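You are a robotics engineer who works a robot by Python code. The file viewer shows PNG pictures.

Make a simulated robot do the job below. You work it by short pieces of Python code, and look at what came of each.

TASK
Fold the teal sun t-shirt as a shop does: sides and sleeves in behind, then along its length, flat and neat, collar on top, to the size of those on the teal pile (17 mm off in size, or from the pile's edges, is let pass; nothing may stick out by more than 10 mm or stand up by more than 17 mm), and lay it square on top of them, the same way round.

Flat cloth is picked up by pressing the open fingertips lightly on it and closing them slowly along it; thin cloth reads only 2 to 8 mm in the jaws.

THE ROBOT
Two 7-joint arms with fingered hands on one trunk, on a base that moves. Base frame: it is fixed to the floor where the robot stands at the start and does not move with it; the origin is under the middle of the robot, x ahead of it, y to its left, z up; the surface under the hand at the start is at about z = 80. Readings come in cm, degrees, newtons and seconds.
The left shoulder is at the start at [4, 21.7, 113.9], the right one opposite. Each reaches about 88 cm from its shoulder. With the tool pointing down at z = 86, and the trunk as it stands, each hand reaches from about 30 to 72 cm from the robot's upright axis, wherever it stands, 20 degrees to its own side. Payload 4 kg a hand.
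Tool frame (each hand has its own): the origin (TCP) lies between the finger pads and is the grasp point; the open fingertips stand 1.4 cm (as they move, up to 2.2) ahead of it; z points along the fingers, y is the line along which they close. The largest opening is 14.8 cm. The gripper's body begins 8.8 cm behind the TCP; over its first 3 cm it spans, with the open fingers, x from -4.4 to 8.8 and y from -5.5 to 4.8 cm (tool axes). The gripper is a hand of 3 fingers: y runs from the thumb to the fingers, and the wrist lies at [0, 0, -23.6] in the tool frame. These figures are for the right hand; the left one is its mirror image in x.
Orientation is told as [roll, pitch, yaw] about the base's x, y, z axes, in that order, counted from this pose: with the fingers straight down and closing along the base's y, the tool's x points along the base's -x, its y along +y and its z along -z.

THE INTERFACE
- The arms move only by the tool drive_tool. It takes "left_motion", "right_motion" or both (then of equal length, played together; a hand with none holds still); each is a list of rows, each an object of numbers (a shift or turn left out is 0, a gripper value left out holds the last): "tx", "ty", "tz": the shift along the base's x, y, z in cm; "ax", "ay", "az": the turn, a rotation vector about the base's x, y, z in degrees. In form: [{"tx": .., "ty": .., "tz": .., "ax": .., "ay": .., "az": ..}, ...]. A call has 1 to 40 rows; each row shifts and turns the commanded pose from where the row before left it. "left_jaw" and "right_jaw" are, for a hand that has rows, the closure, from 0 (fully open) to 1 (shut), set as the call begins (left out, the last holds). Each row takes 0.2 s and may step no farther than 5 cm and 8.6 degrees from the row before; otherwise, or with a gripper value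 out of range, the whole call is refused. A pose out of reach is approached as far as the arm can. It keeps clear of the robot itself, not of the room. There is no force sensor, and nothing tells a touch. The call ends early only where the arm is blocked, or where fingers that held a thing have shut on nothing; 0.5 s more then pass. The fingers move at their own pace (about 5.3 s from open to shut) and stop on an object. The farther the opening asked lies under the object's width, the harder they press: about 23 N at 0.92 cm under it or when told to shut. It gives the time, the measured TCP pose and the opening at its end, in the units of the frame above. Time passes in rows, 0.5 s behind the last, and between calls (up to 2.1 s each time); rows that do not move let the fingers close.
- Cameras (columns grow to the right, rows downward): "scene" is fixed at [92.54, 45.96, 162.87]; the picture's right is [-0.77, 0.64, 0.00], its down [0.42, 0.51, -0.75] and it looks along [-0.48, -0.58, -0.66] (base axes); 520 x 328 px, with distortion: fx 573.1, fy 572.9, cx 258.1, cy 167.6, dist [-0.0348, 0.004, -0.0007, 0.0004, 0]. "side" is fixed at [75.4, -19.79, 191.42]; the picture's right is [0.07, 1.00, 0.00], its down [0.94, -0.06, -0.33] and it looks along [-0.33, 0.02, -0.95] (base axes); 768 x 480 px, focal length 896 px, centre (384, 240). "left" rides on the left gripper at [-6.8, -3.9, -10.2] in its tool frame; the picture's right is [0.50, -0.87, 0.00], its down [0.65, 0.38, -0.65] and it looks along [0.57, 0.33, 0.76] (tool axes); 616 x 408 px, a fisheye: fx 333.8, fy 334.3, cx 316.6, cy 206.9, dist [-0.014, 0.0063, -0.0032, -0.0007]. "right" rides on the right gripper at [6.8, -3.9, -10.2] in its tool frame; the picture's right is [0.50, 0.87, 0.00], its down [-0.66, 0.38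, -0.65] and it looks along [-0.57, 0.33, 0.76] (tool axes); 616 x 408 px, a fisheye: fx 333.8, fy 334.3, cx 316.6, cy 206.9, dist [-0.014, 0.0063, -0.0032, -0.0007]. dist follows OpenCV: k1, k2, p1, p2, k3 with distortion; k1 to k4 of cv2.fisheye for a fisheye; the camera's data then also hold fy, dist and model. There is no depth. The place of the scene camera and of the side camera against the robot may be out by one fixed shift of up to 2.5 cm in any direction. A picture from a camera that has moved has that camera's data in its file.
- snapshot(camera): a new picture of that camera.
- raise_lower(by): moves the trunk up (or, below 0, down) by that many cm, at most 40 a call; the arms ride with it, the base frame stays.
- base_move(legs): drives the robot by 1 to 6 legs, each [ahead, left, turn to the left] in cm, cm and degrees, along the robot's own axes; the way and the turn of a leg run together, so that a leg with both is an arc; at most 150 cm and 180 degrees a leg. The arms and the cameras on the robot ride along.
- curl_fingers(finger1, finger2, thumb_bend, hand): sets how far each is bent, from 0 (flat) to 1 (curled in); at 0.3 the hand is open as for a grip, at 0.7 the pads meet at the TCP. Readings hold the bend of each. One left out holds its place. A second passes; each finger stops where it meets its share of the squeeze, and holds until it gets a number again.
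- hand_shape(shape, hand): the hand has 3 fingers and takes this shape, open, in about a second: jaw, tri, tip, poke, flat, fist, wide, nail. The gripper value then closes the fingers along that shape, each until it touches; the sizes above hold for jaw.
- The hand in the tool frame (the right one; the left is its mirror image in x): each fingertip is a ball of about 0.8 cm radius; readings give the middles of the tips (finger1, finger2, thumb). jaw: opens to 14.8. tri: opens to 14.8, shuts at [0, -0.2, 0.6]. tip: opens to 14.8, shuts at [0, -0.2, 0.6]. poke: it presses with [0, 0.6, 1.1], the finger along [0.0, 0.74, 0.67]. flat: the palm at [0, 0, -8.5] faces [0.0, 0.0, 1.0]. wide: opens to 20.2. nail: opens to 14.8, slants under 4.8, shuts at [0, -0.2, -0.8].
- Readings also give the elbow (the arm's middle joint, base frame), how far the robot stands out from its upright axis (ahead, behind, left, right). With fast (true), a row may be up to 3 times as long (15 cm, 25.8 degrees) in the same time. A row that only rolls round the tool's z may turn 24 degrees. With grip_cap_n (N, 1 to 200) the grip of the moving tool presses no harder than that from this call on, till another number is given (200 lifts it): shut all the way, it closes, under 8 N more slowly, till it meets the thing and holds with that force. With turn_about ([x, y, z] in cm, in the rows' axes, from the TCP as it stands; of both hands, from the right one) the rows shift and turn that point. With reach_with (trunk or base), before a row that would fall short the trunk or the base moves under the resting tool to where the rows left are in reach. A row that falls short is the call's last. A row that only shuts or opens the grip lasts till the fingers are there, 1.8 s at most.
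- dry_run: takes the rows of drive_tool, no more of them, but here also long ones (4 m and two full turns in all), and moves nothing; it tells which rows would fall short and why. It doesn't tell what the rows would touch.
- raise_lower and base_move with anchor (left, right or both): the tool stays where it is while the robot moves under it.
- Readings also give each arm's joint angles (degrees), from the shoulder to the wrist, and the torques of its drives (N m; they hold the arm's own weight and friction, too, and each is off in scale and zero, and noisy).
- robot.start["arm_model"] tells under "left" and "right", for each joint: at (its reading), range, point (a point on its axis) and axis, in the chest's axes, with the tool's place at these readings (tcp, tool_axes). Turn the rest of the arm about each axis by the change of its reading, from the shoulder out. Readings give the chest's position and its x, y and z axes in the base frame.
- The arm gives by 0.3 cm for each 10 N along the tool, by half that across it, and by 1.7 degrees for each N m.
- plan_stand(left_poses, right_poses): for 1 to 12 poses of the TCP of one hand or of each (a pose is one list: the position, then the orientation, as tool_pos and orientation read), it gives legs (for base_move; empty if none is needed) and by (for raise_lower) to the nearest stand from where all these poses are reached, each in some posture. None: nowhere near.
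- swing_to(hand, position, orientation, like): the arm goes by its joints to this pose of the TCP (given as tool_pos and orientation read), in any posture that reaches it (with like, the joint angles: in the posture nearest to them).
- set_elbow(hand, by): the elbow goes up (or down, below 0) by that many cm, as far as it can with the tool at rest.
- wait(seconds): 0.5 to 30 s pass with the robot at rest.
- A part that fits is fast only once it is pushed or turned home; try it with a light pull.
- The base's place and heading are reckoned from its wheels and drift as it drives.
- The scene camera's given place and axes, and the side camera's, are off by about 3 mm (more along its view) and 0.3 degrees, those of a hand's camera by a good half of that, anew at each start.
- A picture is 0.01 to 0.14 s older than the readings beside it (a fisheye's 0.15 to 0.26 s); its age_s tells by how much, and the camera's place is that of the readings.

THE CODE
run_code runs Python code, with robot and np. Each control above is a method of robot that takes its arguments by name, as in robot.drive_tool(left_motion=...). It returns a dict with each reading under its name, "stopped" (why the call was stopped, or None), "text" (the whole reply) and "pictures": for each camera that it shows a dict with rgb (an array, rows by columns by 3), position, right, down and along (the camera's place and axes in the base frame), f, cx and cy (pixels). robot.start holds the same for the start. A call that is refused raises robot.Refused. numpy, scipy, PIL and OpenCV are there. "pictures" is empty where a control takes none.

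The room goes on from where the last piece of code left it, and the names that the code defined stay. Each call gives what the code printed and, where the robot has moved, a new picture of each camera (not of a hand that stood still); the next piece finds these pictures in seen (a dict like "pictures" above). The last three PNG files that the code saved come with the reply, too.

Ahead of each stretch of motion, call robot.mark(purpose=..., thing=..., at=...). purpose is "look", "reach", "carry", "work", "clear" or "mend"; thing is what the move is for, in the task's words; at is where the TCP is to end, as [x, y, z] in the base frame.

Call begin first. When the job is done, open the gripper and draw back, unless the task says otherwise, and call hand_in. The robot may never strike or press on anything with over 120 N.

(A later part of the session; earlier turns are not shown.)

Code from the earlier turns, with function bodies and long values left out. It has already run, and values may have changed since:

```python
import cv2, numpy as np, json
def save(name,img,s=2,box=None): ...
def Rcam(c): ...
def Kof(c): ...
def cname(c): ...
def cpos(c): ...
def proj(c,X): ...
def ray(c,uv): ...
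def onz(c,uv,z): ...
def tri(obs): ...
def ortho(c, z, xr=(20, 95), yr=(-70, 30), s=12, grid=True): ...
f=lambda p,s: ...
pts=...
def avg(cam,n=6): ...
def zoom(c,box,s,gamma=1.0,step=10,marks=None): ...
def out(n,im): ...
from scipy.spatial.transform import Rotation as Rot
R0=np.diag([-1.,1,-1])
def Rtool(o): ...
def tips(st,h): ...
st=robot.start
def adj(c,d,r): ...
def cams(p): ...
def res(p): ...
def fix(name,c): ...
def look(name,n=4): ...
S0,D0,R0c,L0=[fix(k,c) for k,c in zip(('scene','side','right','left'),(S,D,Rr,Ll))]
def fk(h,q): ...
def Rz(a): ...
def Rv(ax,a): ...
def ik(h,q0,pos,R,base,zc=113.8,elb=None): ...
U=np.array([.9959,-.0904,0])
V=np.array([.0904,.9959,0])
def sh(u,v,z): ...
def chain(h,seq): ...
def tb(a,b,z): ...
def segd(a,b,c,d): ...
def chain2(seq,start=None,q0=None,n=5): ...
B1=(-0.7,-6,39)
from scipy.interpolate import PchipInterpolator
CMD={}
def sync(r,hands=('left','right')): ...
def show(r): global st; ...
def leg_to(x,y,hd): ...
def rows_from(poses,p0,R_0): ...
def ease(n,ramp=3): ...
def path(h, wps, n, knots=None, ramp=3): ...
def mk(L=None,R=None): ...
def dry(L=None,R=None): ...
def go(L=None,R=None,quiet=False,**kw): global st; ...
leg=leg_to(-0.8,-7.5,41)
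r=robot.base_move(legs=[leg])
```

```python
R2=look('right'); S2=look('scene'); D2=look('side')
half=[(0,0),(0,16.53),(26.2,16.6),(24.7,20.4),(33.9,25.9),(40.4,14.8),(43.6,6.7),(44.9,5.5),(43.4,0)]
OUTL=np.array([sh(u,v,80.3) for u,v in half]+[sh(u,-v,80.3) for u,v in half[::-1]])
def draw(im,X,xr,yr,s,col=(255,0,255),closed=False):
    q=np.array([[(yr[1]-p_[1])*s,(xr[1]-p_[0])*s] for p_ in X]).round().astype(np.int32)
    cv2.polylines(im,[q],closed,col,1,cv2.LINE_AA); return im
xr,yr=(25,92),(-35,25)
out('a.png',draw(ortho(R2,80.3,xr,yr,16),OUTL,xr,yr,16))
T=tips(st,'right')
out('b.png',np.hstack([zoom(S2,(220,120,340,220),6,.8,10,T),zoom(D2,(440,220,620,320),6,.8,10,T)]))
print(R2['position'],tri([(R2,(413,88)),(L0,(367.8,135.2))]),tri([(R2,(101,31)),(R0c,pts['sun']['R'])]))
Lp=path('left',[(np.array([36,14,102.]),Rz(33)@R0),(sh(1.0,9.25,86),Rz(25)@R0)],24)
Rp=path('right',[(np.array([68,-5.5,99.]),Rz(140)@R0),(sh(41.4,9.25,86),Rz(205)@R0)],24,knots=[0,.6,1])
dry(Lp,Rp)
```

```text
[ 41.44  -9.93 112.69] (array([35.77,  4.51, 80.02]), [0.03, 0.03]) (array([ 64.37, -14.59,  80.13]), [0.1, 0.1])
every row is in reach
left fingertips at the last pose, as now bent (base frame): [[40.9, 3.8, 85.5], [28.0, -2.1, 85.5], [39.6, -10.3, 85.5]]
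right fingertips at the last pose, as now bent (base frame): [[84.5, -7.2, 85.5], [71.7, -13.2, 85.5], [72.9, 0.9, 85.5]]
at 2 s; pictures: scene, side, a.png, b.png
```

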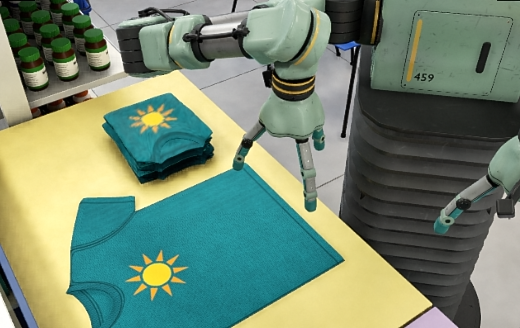

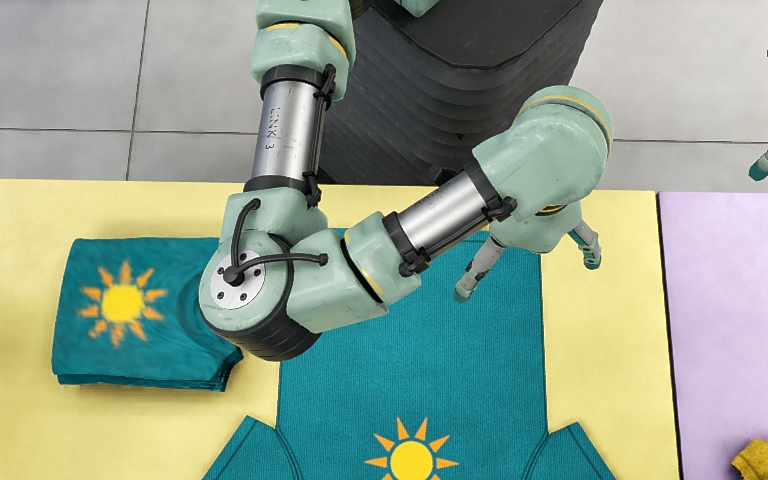

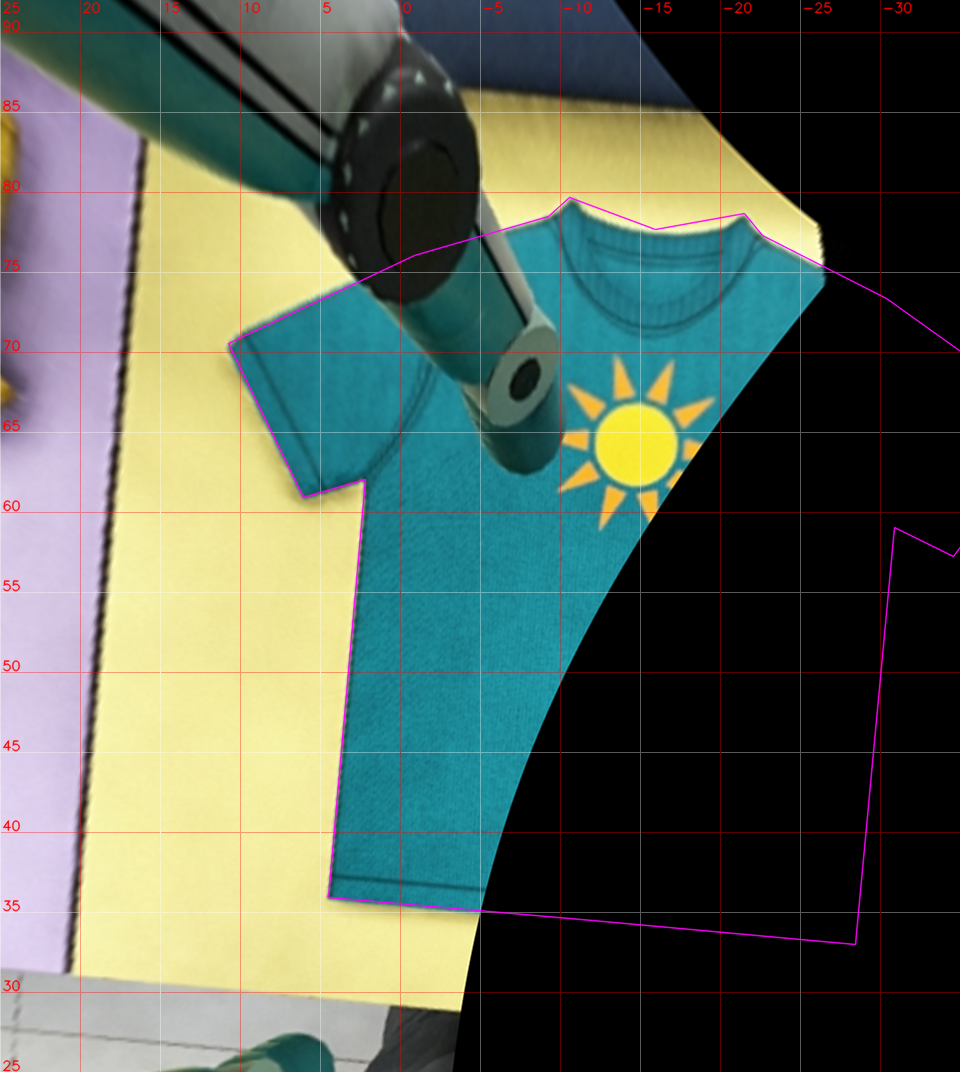

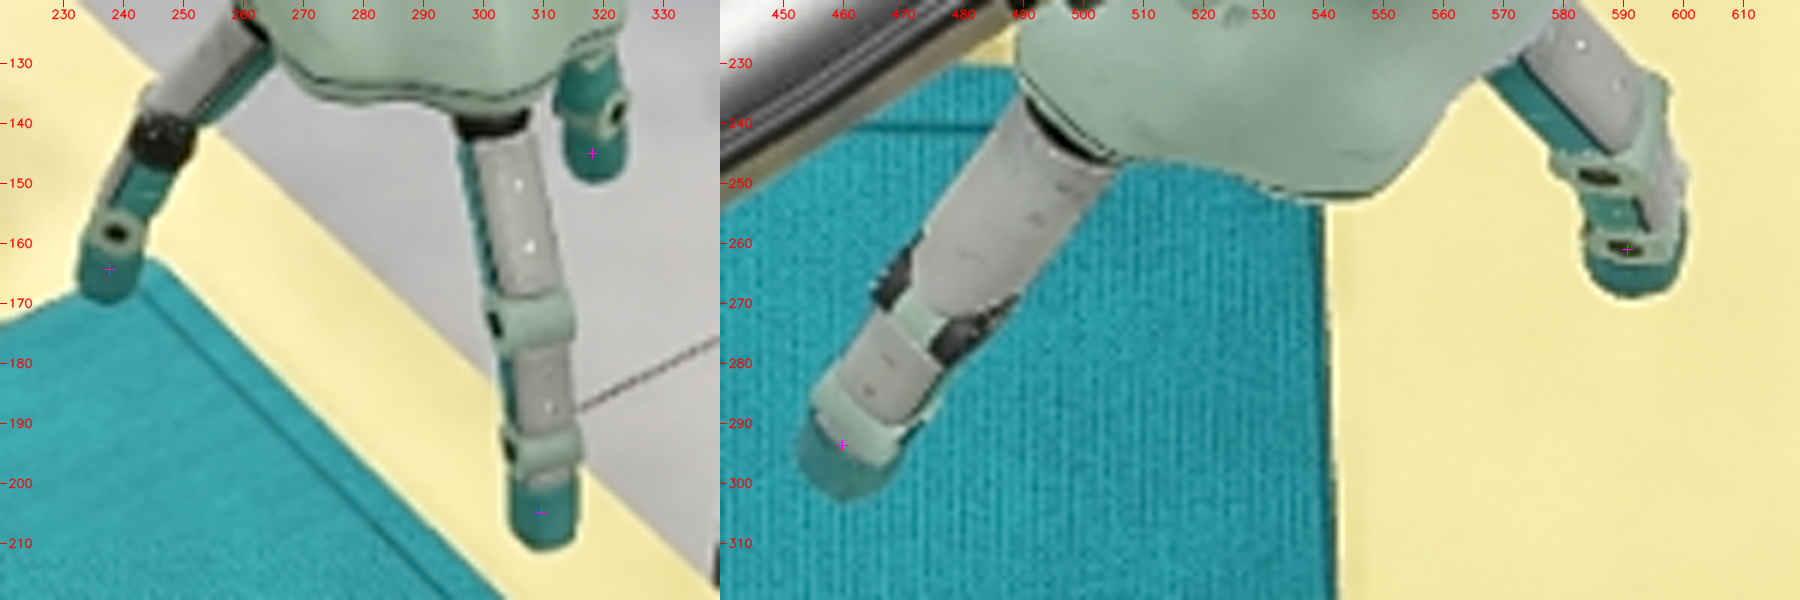

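```python
VF=9.25
Lp=path('left',[(np.array([36,14,102.]),Rz(33)@R0),(sh(0.2,VF,85),Rz(24.8)@R0)],24)
Rp=path('right',[(np.array([68,-5.5,99.]),Rz(140)@R0),(sh(42.0,VF,85),Rz(204.8)@R0)],24,knots=[0,.6,1])
robot.mark(purpose='reach',thing='teal sun t-shirt (shoulder and hem on its left fold line)',at=[float(x) for x in sh(42,VF,85)])
r=go(Lp,Rp,left_jaw=0.63,right_jaw=0.63)
print(tips(r,'left'),tips(r,'right'))
```

```text
t 8.5 stopped None base [-1.06, -7.2, 40.8] chest z 113.78
  left [35.33, -2.74, 85.11] [-0.1, -0.1, 24.6] cmd [35.51 -2.8  85.  ] open 5.45 bend [0.55, 0.55, 0.55]
    q [91.5, -19.6, -100.4, 92.9, -118.0, 94.4, -22.0] tq [8.43, 0.65, 11.21, -0.12, 0.27, 0.09, -0.12] elb [23.3, 22.2, 114.2]
    tips [[-3.15, 1.71, 0.58], [3.0, 1.83, 0.59], [-0.01, -3.58, 0.63]] z [84.53 84.51 84.49]
  right [76.96, -6.58, 85.11] [-0.3, 0.0, -155.4] cmd [77.13 -6.57 85.  ] open 5.54 bend [0.56, 0.55, 0.55]
    q [89.5, 45.7, -102.1, 43.8, -110.5, 96.9, -105.9] tq [16.97, 0.11, 4.3, -0.21, 0.16, 0.06, -0.29] elb [52.9, -21.4, 113.0]
    tips [[3.02, 1.74, 0.54], [-2.96, 1.79, 0.59], [-0.02, -3.47, 0.54]] z [84.56 84.51 84.59]
[[37.48  0.13 84.53]
 [31.84 -2.33 84.51]
 [36.83 -5.99 84.49]] [[80.43 -6.9  84.56]
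 [75.01 -9.44 84.51]
 [75.5  -3.43 84.59]]
at 9 s; pictures: scene, right, left, side
```

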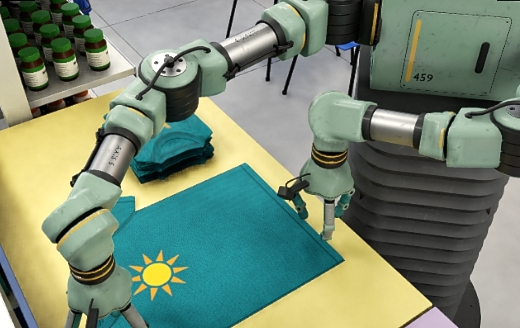

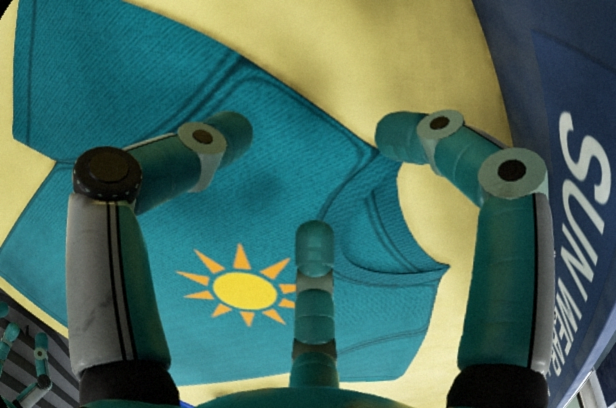

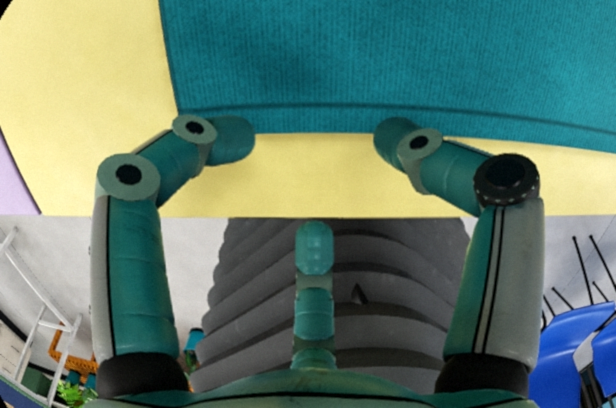

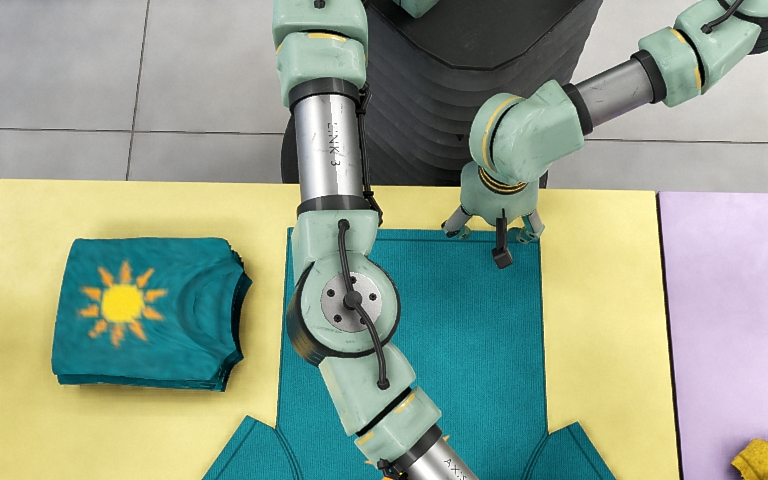

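```python
R3=look('right'); L3=look('left')
out('a.png',zoom(R3,(150,20,480,340),4,.6,20)); out('b.png',zoom(L3,(0,60,330,260),4,.7,20))
xr,yr=(27,50),(-18,12)
A=draw(ortho(L3,80.3,xr,yr,25),OUTL,xr,yr,25)
xr,yr=(58,86),(-24,6)
B=draw(ortho(R3,80.3,xr,yr,25),OUTL,xr,yr,25)
out('c.png',np.vstack([B,A]))
def suncen(c):
    im=c['rgb'].astype(int); m=((im[...,0]>120)&(im[...,2]<.38*im[...,0])&(im[...,1]>.72*im[...,0])).astype(np.uint8)
    return m
for z in (80.0,80.3,80.6,80.9):
    o=[]
    for c in (R3,R2,S0,R0c):
        im=ortho(c,z,(60,68.5),(-19,-10.5),30,False).astype(float)
        m=(im[...,0]>im[...,2]*1.6).astype(np.uint8); n,lab,stt,cen=cv2.connectedComponentsWithStats(cv2.erode(m,np.ones((9,9))))
        k=1+np.argmax(stt[1:,4]); o.append((68.5-(cen[k][1]+.5)/30,-10.5-(cen[k][0]+.5)/30))
    print(z,np.array(o).ravel())
```

```text
80.0 [ 63.83 -15.09  64.39 -14.81  64.13 -15.03  64.73 -14.51]
80.3 [ 64.18 -14.8   64.19 -14.77  64.23 -14.81  64.42 -14.65]
80.6 [ 64.53 -14.51  63.97 -14.72  64.33 -14.59  64.1  -14.79]
80.9 [ 64.88 -14.22  63.76 -14.68  64.43 -14.37  63.79 -14.93]
at 9 s; pictures: a.png, b.png, c.png
```

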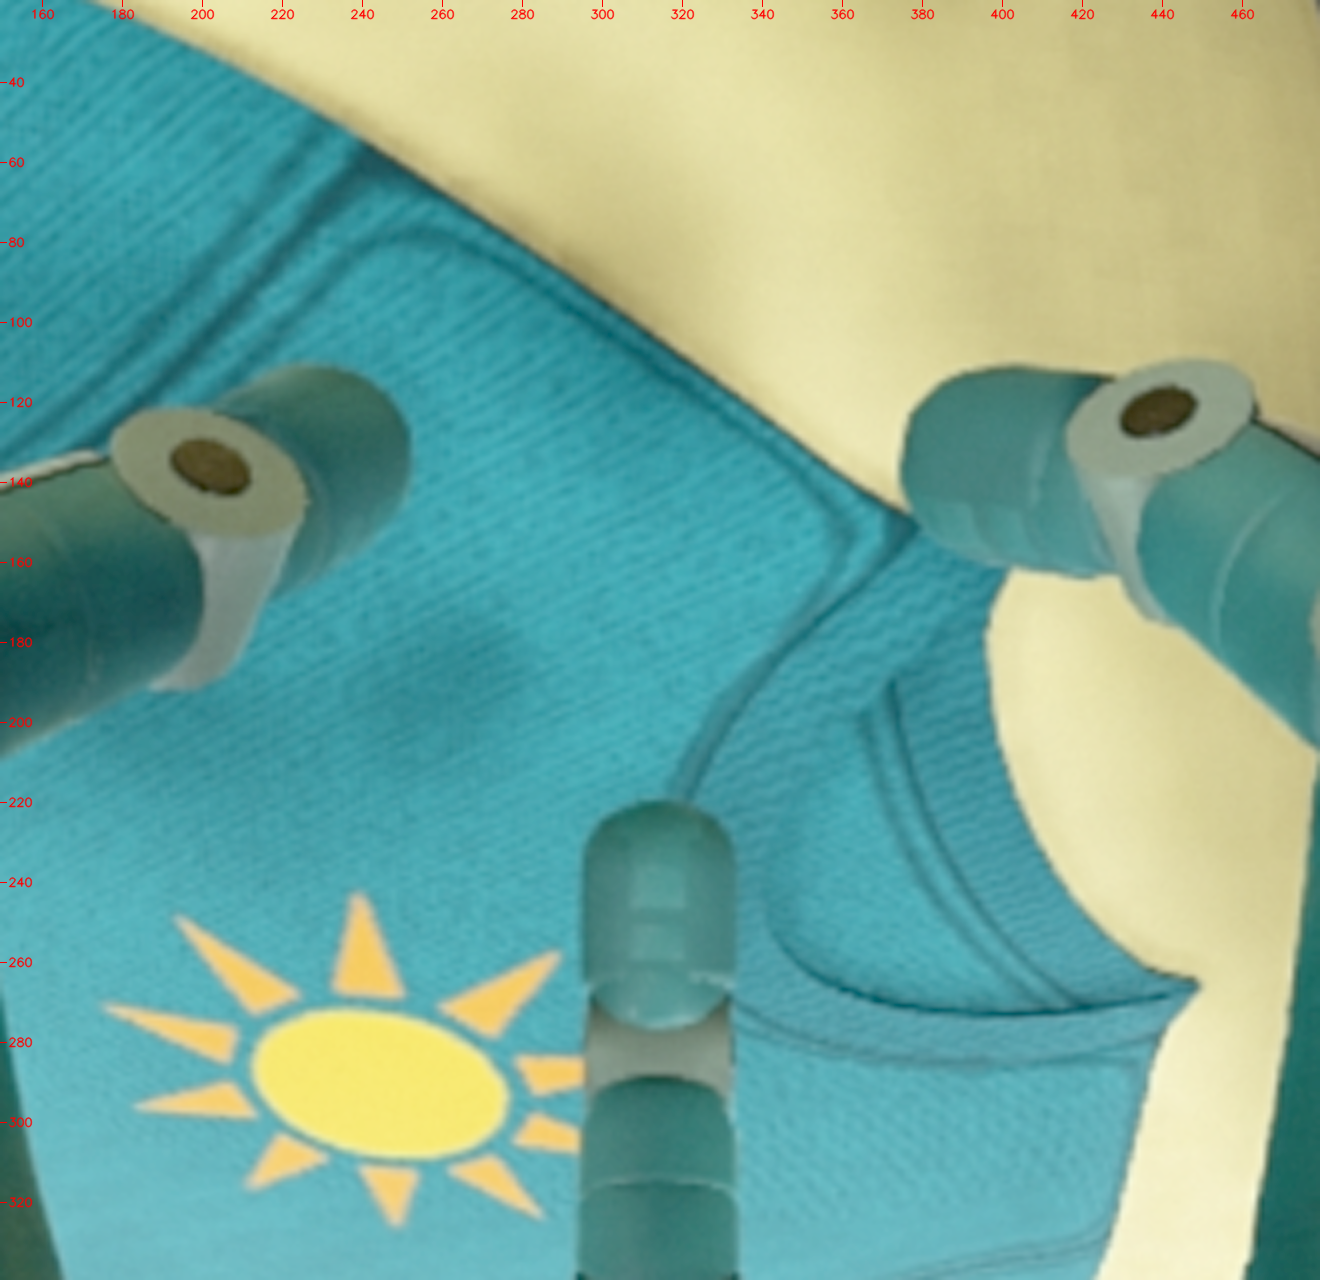

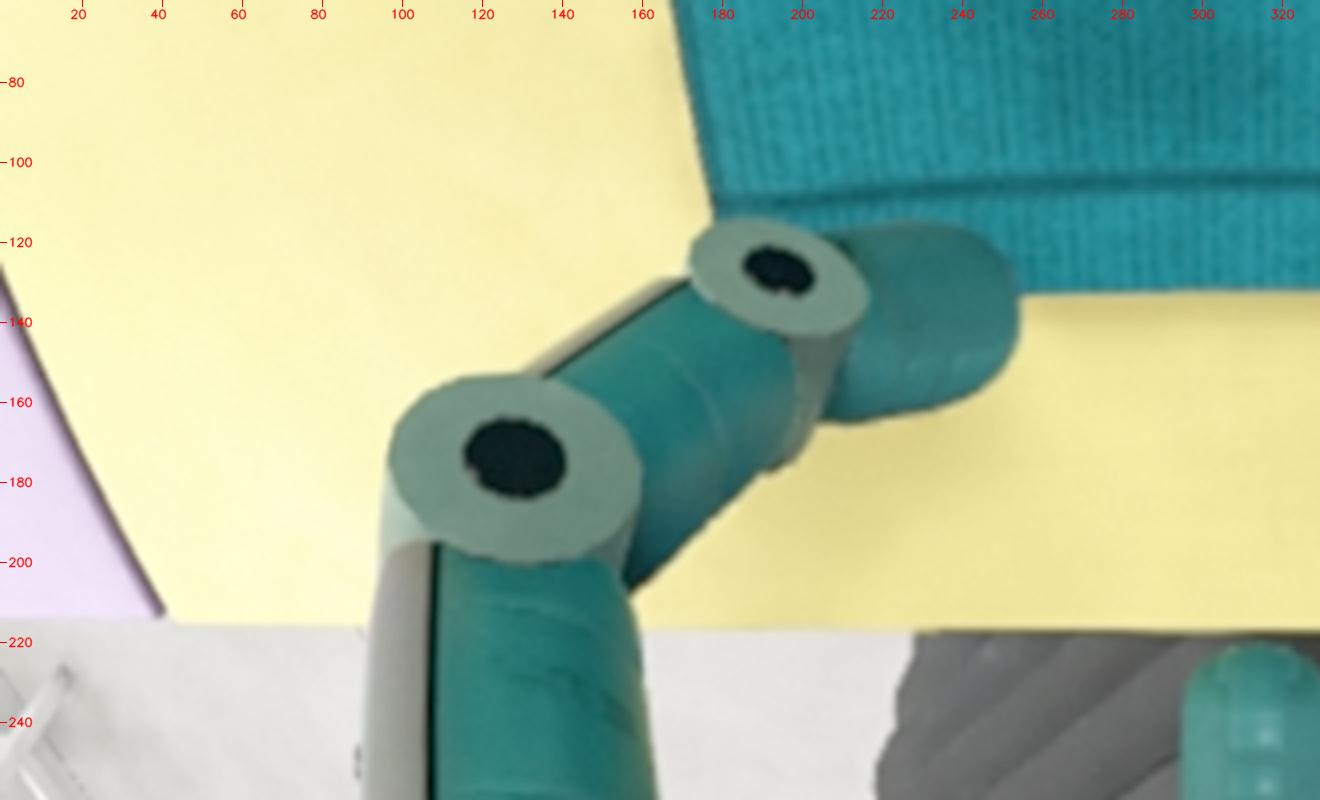

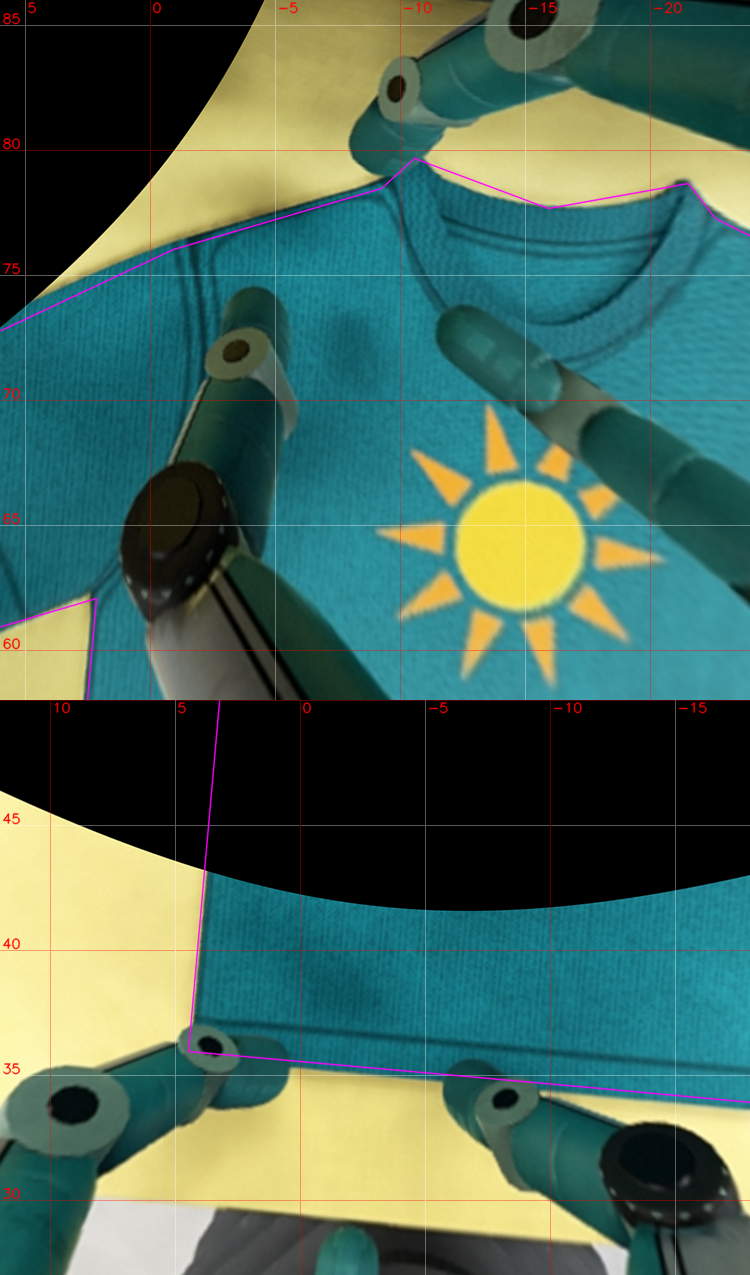

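```python
def jac(h,r):
    q=np.array(r[h+'_joint angles']); p_,R_,P_,A_=fk(h,q)
    return np.array([np.cross(A_[i],(p_-P_[i])/100) for i in range(7)])
def fz(h,r,r0):
    J=jac(h,r); d=np.array(r[h+'_joint torques'])-np.array(r0[h+'_joint torques'])
    return -np.linalg.lstsq(J,d,rcond=None)[0]
def brief(r,r0=None):
    for h in('left','right'):
        print(' ',h,r[h+'_tool_pos'],'cmd z %.2f'%CMD[h][0][2],r[h+'_orientation'],'open',r[h+'_opening'],'tipz',np.array(r[h+'_fingertips'])[:,2],'F',fz(h,r,r0) if r0 else '')
robot.mark(purpose='reach',thing='teal sun t-shirt (shoulder and hem on its left fold line)',at=[float(x) for x in sh(42,VF,81.4)])
r0=go(path('left',[(sh(0.3,VF,82.0),CMD['left'][1])],5,ramp=2),path('right',[(sh(42.1,VF,82.0),CMD['right'][1])],5,ramp=2),quiet=True); brief(r0)
r=go(path('left',[(sh(0.3,VF,81.35),CMD['left'][1])],3,ramp=1),path('right',[(sh(42.1,VF,81.35),CMD['right'][1])],3,ramp=1),quiet=True); brief(r,r0)
show(r)
```

```text
left [35.48, -2.78, 82.16] cmd z 82.00 [-0.1, -0.1, 24.6] open 5.45 tipz [0.58 0.59 0.63] F 
  right [77.06, -6.49, 82.08] cmd z 82.00 [-0.3, 0.0, -155.4] open 5.54 tipz [0.54 0.59 0.54] F 
  left [35.43, -2.78, 81.64] cmd z 81.35 [-0.2, -0.3, 24.6] open 5.47 tipz [0.58 0.59 0.63] F [ 0.96 -0.81  4.49]
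  right [77.09, -6.57, 81.69] cmd z 81.35 [-0.3, 0.0, -155.4] open 5.54 tipz [0.54 0.59 0.54] F [ 0.44 -0.29  2.31]
t 10.9 stopped None base [-1.06, -7.2, 40.8] chest z 113.79
  left [35.43, -2.78, 81.64] [-0.2, -0.3, 24.6] cmd [35.6  -2.81 81.35] open 5.47 bend [0.55, 0.55, 0.55]
    q [87.8, -20.1, -103.9, 91.3, -120.2, 91.6, -21.0] tq [6.91, -0.67, 8.77, 0.34, 0.48, 0.04, -0.13] elb [23.3, 21.8, 111.9]
    tips [[-3.15, 1.71, 0.58], [3.0, 1.83, 0.59], [-0.01, -3.58, 0.63]] z [81.07 81.03 81.02]
  right [77.09, -6.57, 81.69] [-0.3, 0.0, -155.4] cmd [77.23 -6.58 81.35] open 5.54 bend [0.56, 0.55, 0.55]
    q [85.2, 44.0, -100.8, 40.0, -109.0, 93.1, -106.4] tq [15.2, 0.75, 3.51, -0.26, 0.28, -0.13, -0.33] elb [52.8, -20.4, 110.9]
    tips [[3.02, 1.74, 0.54], [-2.96, 1.79, 0.59], [-0.02, -3.47, 0.54]] z [81.14 81.09 81.17]
at 11 s; pictures: scene, right, left, side
```

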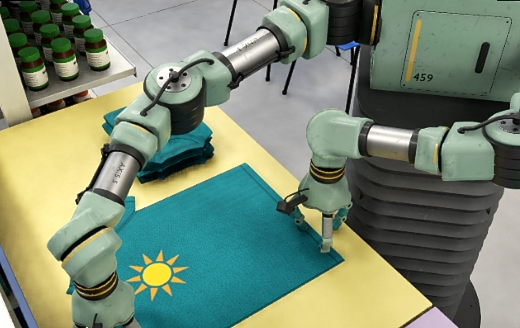

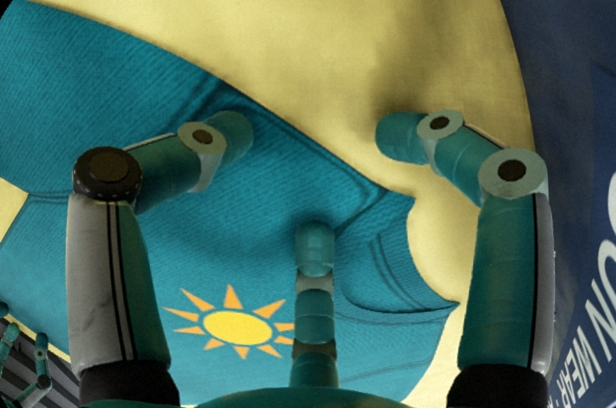

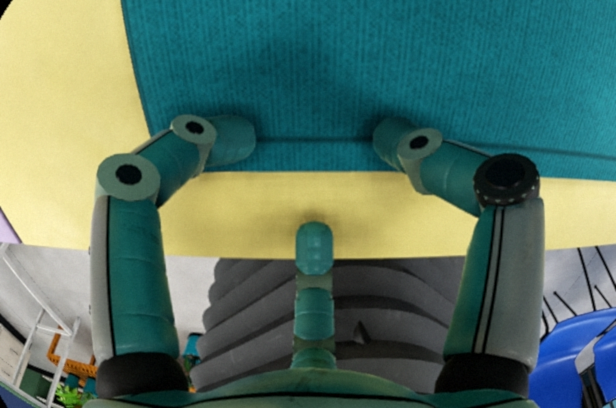

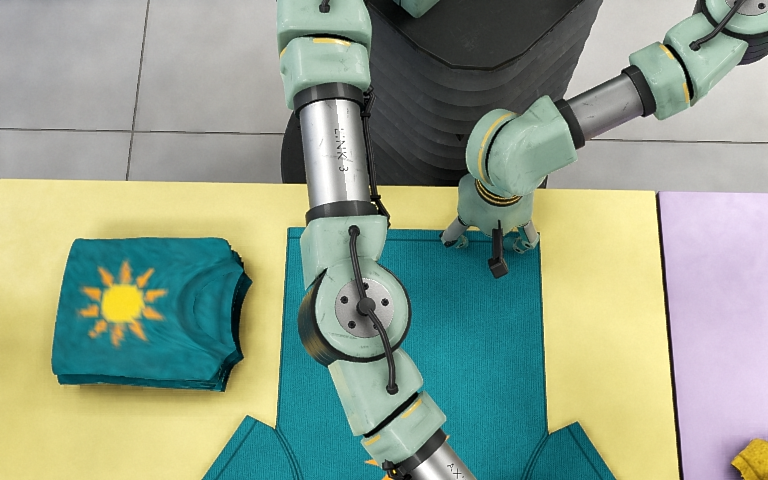

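```python
def lin(h,p1,n,hold=0,R1=None):
    p0,R_=CMD[h]; o=[(p0+(p1-p0)*(i+1)/n,R_) for i in range(n)]; return o+[o[-1]]*hold
robot.mark(purpose='work',thing='pinch the teal sun t-shirt on its left fold line',at=[float(x) for x in sh(41,VF,81.3)])
r=go(lin('left',sh(1.4,VF,81.3),8,4),lin('right',sh(41.0,VF,81.25),8,4),left_jaw=1,right_jaw=1,quiet=True); brief(r,r0); show(r)
```

```text
left [36.54, -2.93, 81.68] cmd z 81.30 [-0.3, -0.3, 24.6] open 0.0 tipz [0.57 0.55 0.53] F [-0.98 -1.14  7.86]
  right [75.89, -6.5, 81.7] cmd z 81.25 [-0.3, 0.0, -155.5] open 0.0 tipz [0.61 0.61 0.61] F [ 0.41 -0.14  5.69]
t 13.8 stopped None base [-1.06, -7.2, 40.8] chest z 113.78
  left [36.54, -2.93, 81.68] [-0.3, -0.3, 24.6] cmd [36.7 -2.9 81.3] open 0.0 bend [0.67, 0.7, 0.7]
    q [87.8, -21.1, -103.9, 88.1, -119.3, 91.3, -23.3] tq [7.02, -0.16, 7.05, -0.35, 0.17, 0.13, -0.24] elb [23.5, 21.2, 111.9]
    tips [[-1.06, 0.63, 0.57], [0.62, 0.48, 0.55], [-0.02, -0.55, 0.53]] z [81.11 81.12 81.15]
  right [75.89, -6.5, 81.7] [-0.3, 0.0, -155.5] cmd [76.14 -6.48 81.25] open 0.0 bend [0.71, 0.68, 0.7]
    q [85.5, 46.6, -100.7, 46.9, -110.0, 92.4, -101.8] tq [13.25, 0.97, 3.14, 0.16, -0.03, -0.24, -0.2] elb [52.8, -22.0, 111.2]
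    tips [[0.37, 0.19, 0.61], [-0.93, 0.54, 0.61], [-0.02, -0.65, 0.61]] z [81.09 81.09 81.09]
at 14 s; pictures: scene, right, left, side
```

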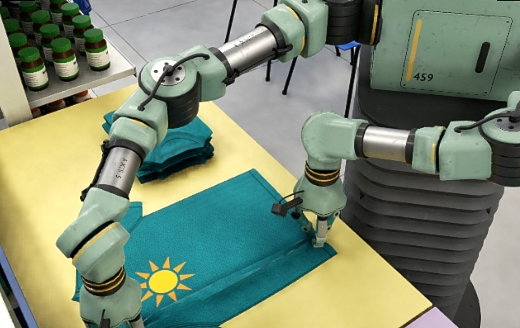

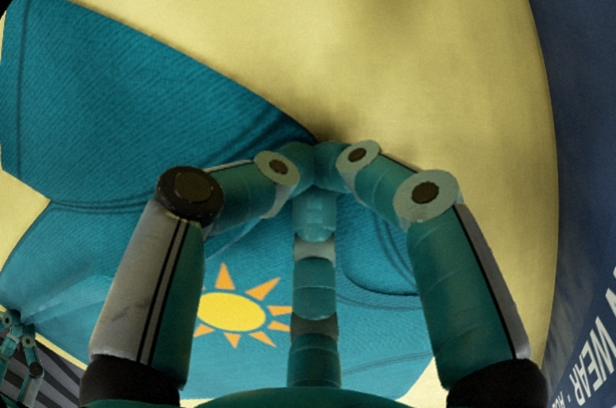

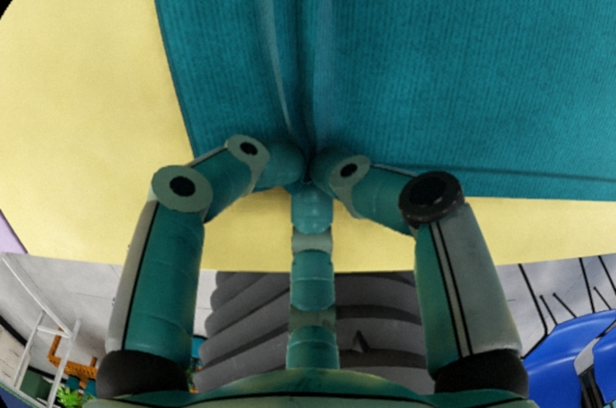

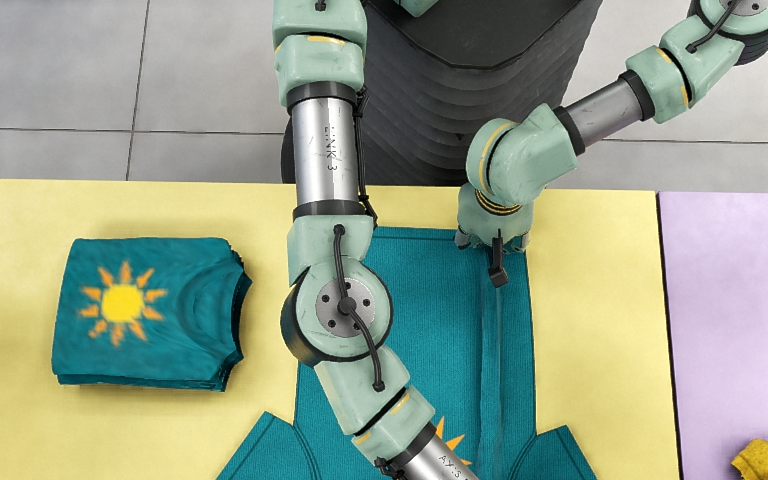

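```python
R4=look('right'); L4=look('left')
out('a.png',np.hstack([zoom(R4,(200,90,420,290),4,.55,20),zoom(L4,(200,60,420,260),4,.55,20)]))
robot.mark(purpose='work',thing='lift the teal sun t-shirt by its left fold line',at=[float(x) for x in sh(41,VF,90)])
r=go(path('left',[(sh(1.4,VF,90),CMD['left'][1])],8),path('right',[(sh(41,VF,90),CMD['right'][1])],8))
R5=look('right'); L5=look('left'); S5=look('scene')
out('b.png',np.hstack([zoom(R5,(150,60,470,330),3,.55,20),zoom(L5,(150,30,470,300),3,.55,20)]))
out('c.png',zoom(S5,(60,140,380,328),4.5,.7,20))
```

```text
t 16.2 stopped None base [-1.06, -7.2, 40.8] chest z 113.79
  left [36.59, -2.83, 90.12] [-0.2, -0.1, 24.6] cmd [36.7 -2.9 90. ] open 0.0 bend [0.68, 0.71, 0.7]
    q [96.7, -20.0, -95.6, 90.3, -114.2, 98.4, -26.5] tq [8.5, 0.78, 11.28, -1.33, 0.38, 0.14, -0.21] elb [23.2, 21.8, 117.4]
    tips [[-1.13, 0.64, 0.65], [0.49, 0.2, 0.52], [-0.02, -0.55, 0.53]] z [89.47 89.6  89.59]
  right [75.91, -6.47, 90.13] [-0.3, 0.1, -155.4] cmd [76.14 -6.48 90.  ] open 0.0 bend [0.71, 0.68, 0.7]
    q [96.2, 48.2, -104.2, 50.8, -112.5, 102.3, -104.2] tq [16.89, -1.73, 4.6, 0.0, 0.01, 0.06, -0.2] elb [52.8, -23.1, 116.0]
    tips [[0.5, 0.21, 0.62], [-0.93, 0.54, 0.61], [-0.02, -0.65, 0.61]] z [89.51 89.52 89.52]
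at 17 s; pictures: scene, right, left, side, a.png, b.png, c.png
```

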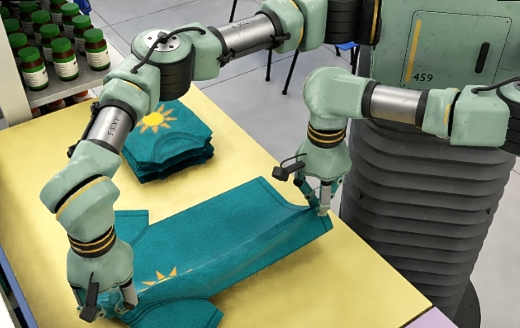

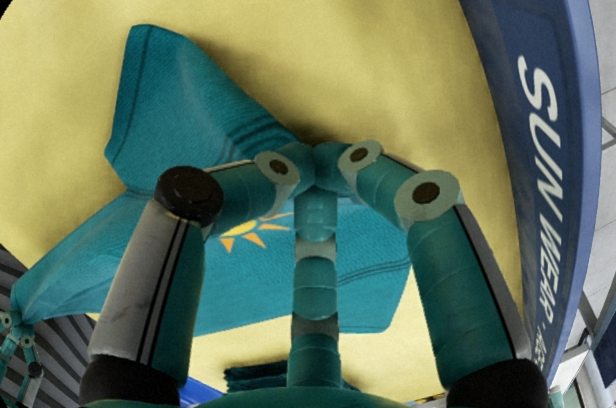

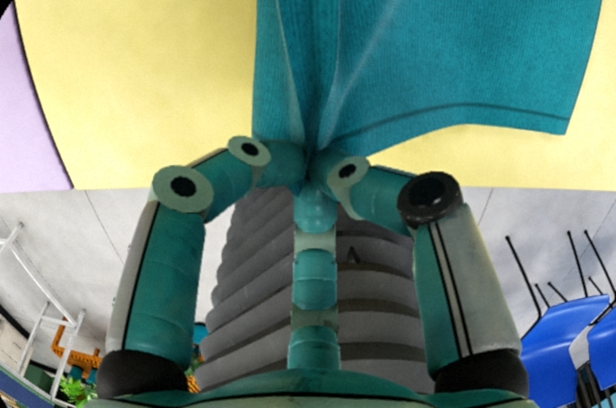

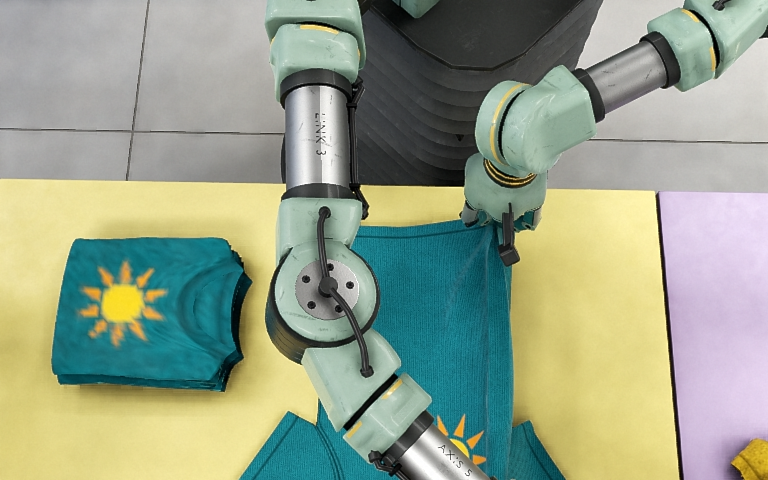

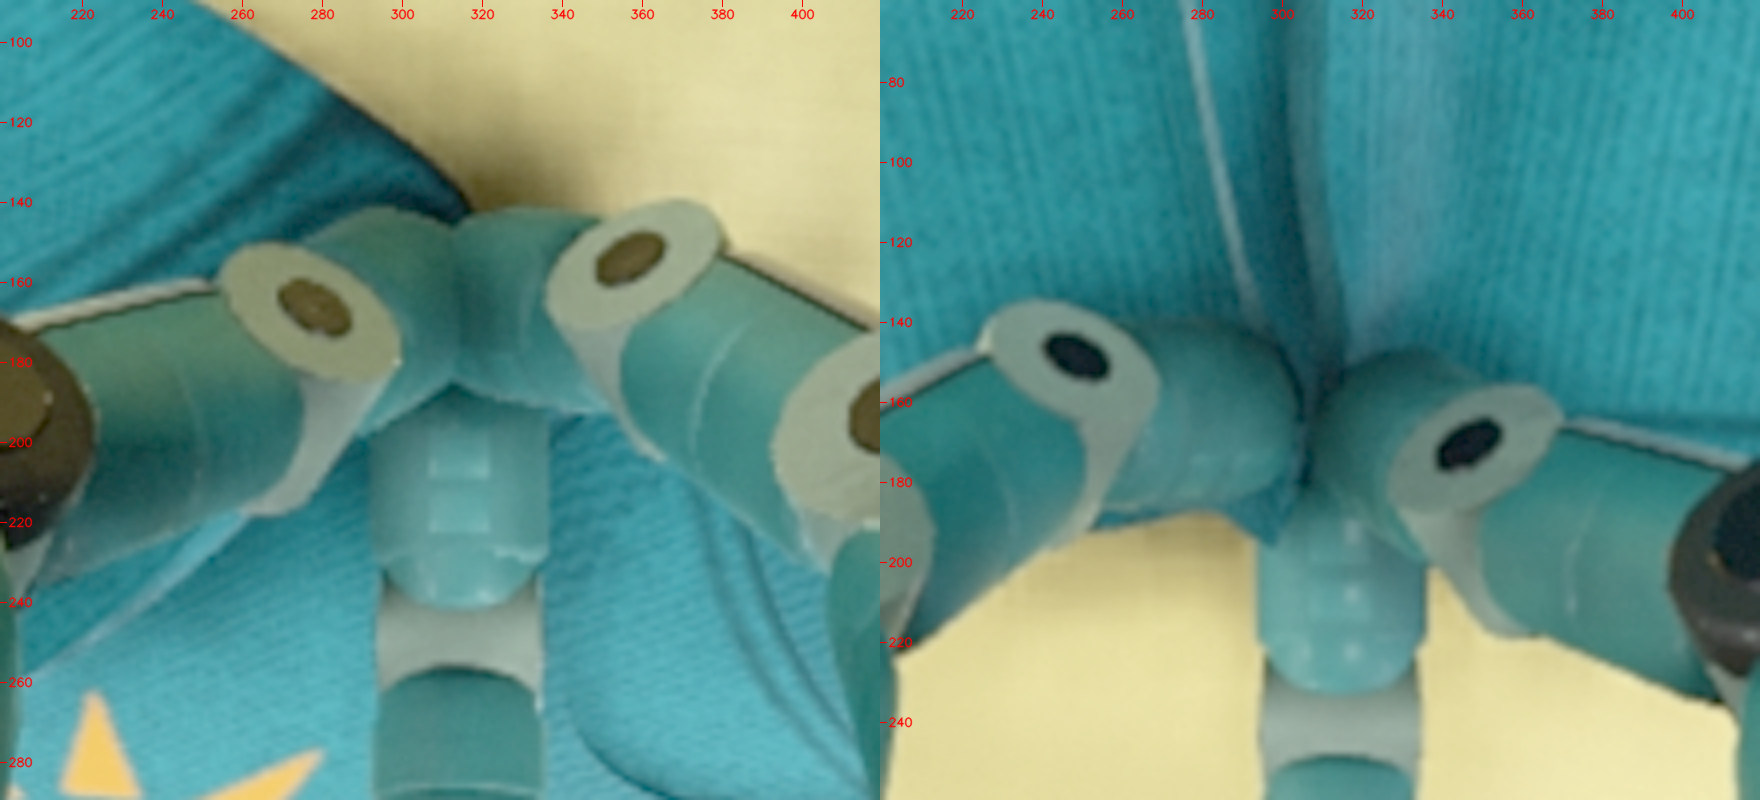

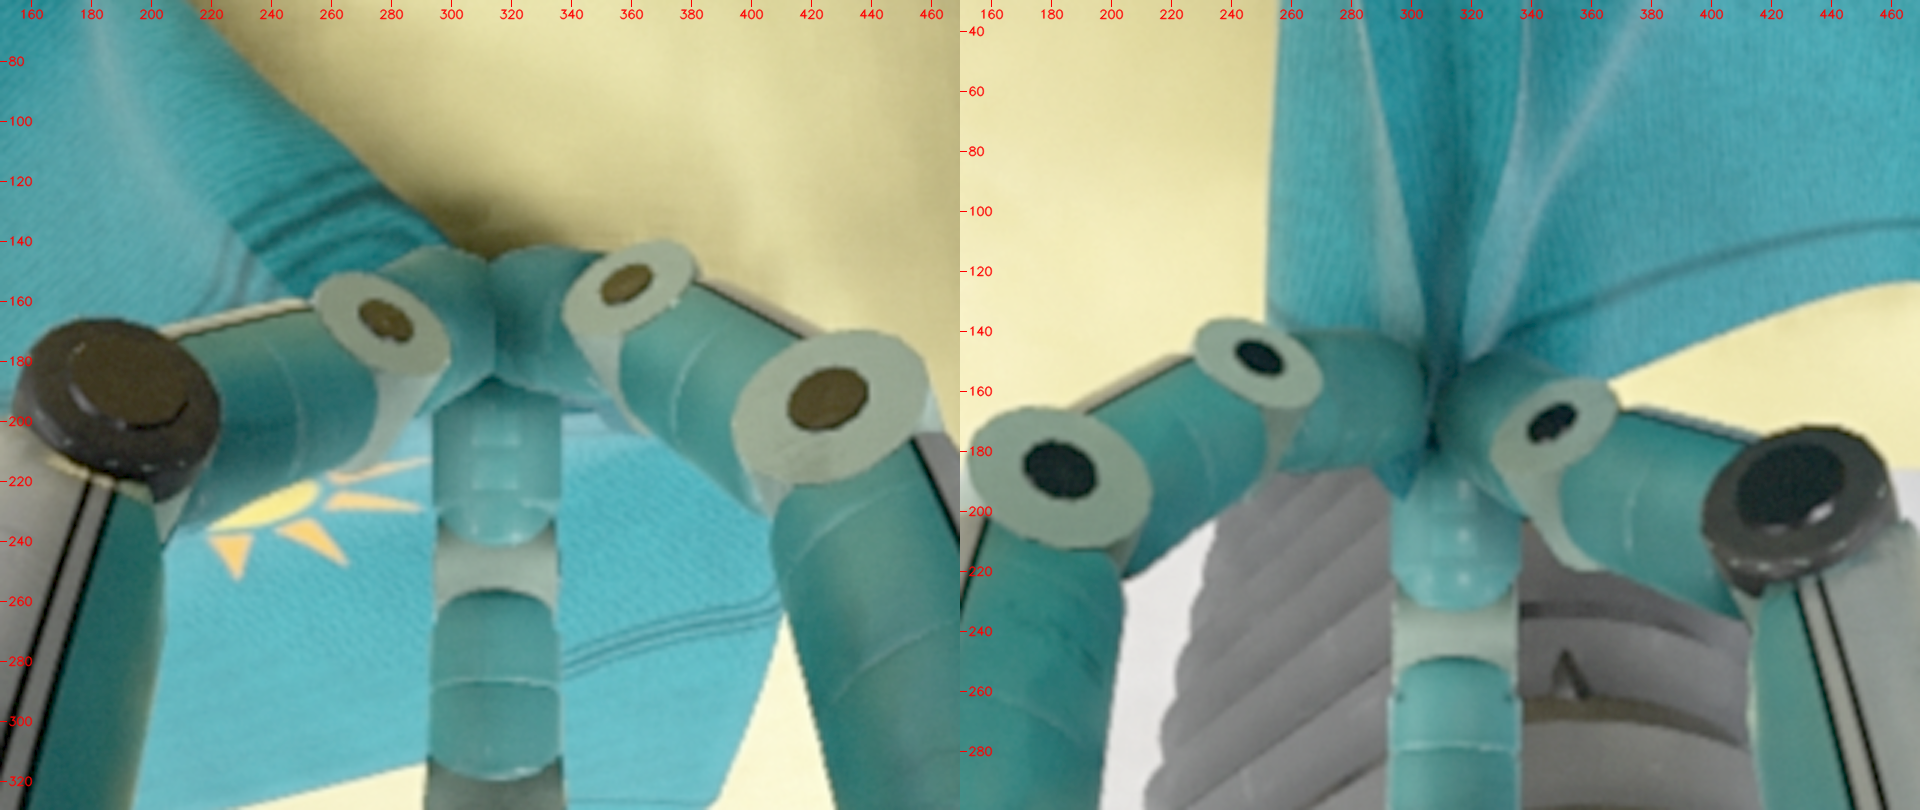

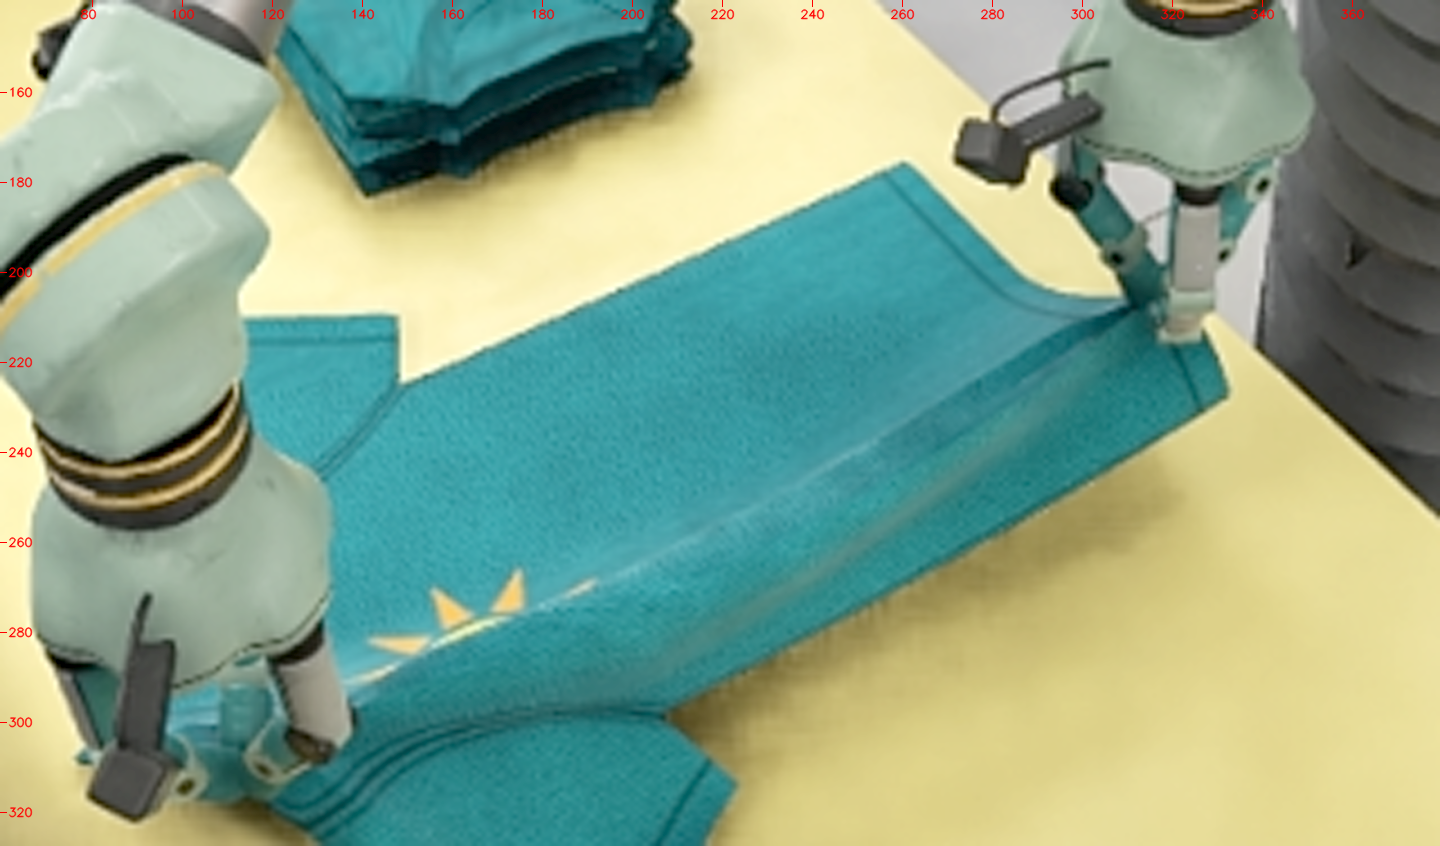

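```python
def pair(keys,n,RL0,RR0,d0,ramp=3,knots=None):
    # keys: rows of [cx,cy,z,phi,tilt,half]; d0 = direction from left to right hand at phi=0; tilt turns about that line
    K=np.array(keys,float); k=np.array(knots if knots is not None else np.linspace(0,1,len(K))); Pp=PchipInterpolator(k,K); Lp=[];Rp=[]
    for s in ease(n,ramp):
        cx,cy,z,phi,tl,hf=Pp(min(s,1)); d=Rz(phi)@d0; c=np.array([cx,cy,z]); Q=Rv(d,tl)@Rz(phi)
        Lp.append((c-hf*d,Q@RL0)); Rp.append((c+hf*d,Q@RR0))
    return Lp,Rp
RL0,RR0=CMD['left'][1],CMD['right'][1]
c0=(CMD['left'][0]+CMD['right'][0])/2
Lp,Rp=pair([[c0[0],c0[1],90,0,0,19.8],[54,-4,106,-10,0,19.8],[50,-3,116.5,-32,0,19.8],[47,-2.5,119.5,-58,0,19.8]],22,RL0,RR0,U)
print(Lp[-1][0],Rp[-1][0]); dry(Lp,Rp)
```

```text
[ 38.07  15.17 119.5 ] [ 55.93 -20.17 119.5 ]
every row is in reach
left fingertips at the last pose, as now bent (base frame): [[39.2, 15.1, 119.0], [37.6, 15.7, 119.1], [37.6, 14.7, 119.0]]
right fingertips at the last pose, as now bent (base frame): [[56.0, -20.6, 119.1], [54.6, -20.2, 119.1], [56.1, -19.7, 119.1]]
at 17 s; pictures: scene, side
```

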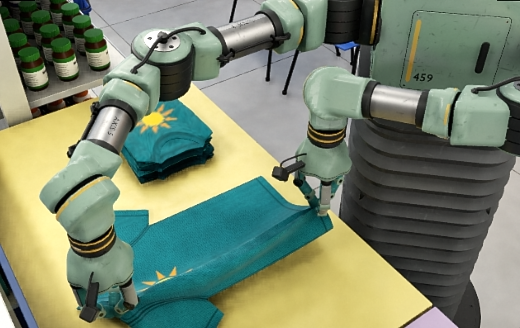

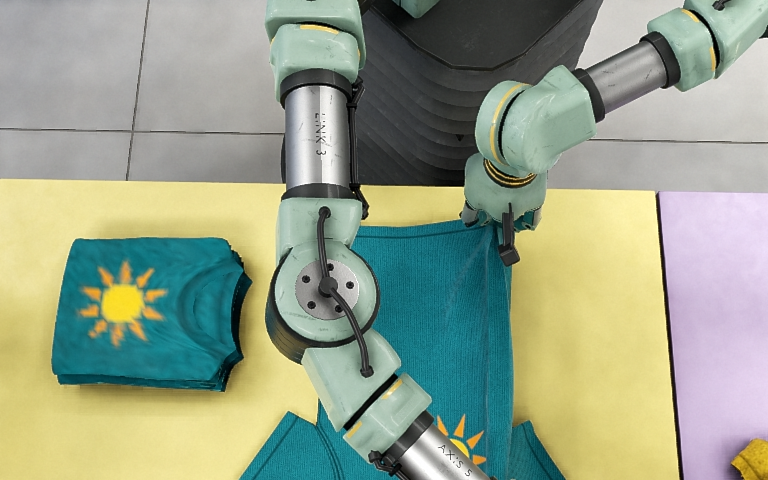

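```python
robot.mark(purpose='work',thing='lift and turn over the teal sun t-shirt',at=[float(x) for x in Rp[-1][0]])
r=go(Lp,Rp)
```

```text
t 21.9 stopped None base [-1.06, -7.2, 40.8] chest z 113.81
  left [37.99, 15.19, 119.62] [0.0, 0.1, -33.1] cmd [ 38.07  15.17 119.5 ] open 0.0 bend [0.68, 0.71, 0.7]
    q [129.3, -3.0, -94.6, 65.4, -95.0, 124.5, -136.9] tq [8.99, 5.65, 8.38, -4.26, 0.28, -0.02, -0.14] elb [12.8, 26.5, 136.7]
    tips [[-0.87, 0.78, 0.63], [0.49, 0.2, 0.52], [-0.02, -0.55, 0.53]] z [118.99 119.1  119.09]
  right [55.69, -20.17, 119.68] [0.0, -0.2, 146.9] cmd [ 55.93 -20.17 119.5 ] open 0.0 bend [0.71, 0.69, 0.7]
    q [161.2, 66.1, -127.6, 93.4, -134.6, 162.0, -63.7] tq [7.42, -12.88, 4.96, -1.4, 0.09, -0.15, -0.26] elb [42.8, -41.0, 129.4]
    tips [[0.5, 0.21, 0.62], [-0.92, 0.6, 0.59], [-0.02, -0.65, 0.61]] z [119.06 119.09 119.07]
at 22 s; pictures: scene, right, left, side
```

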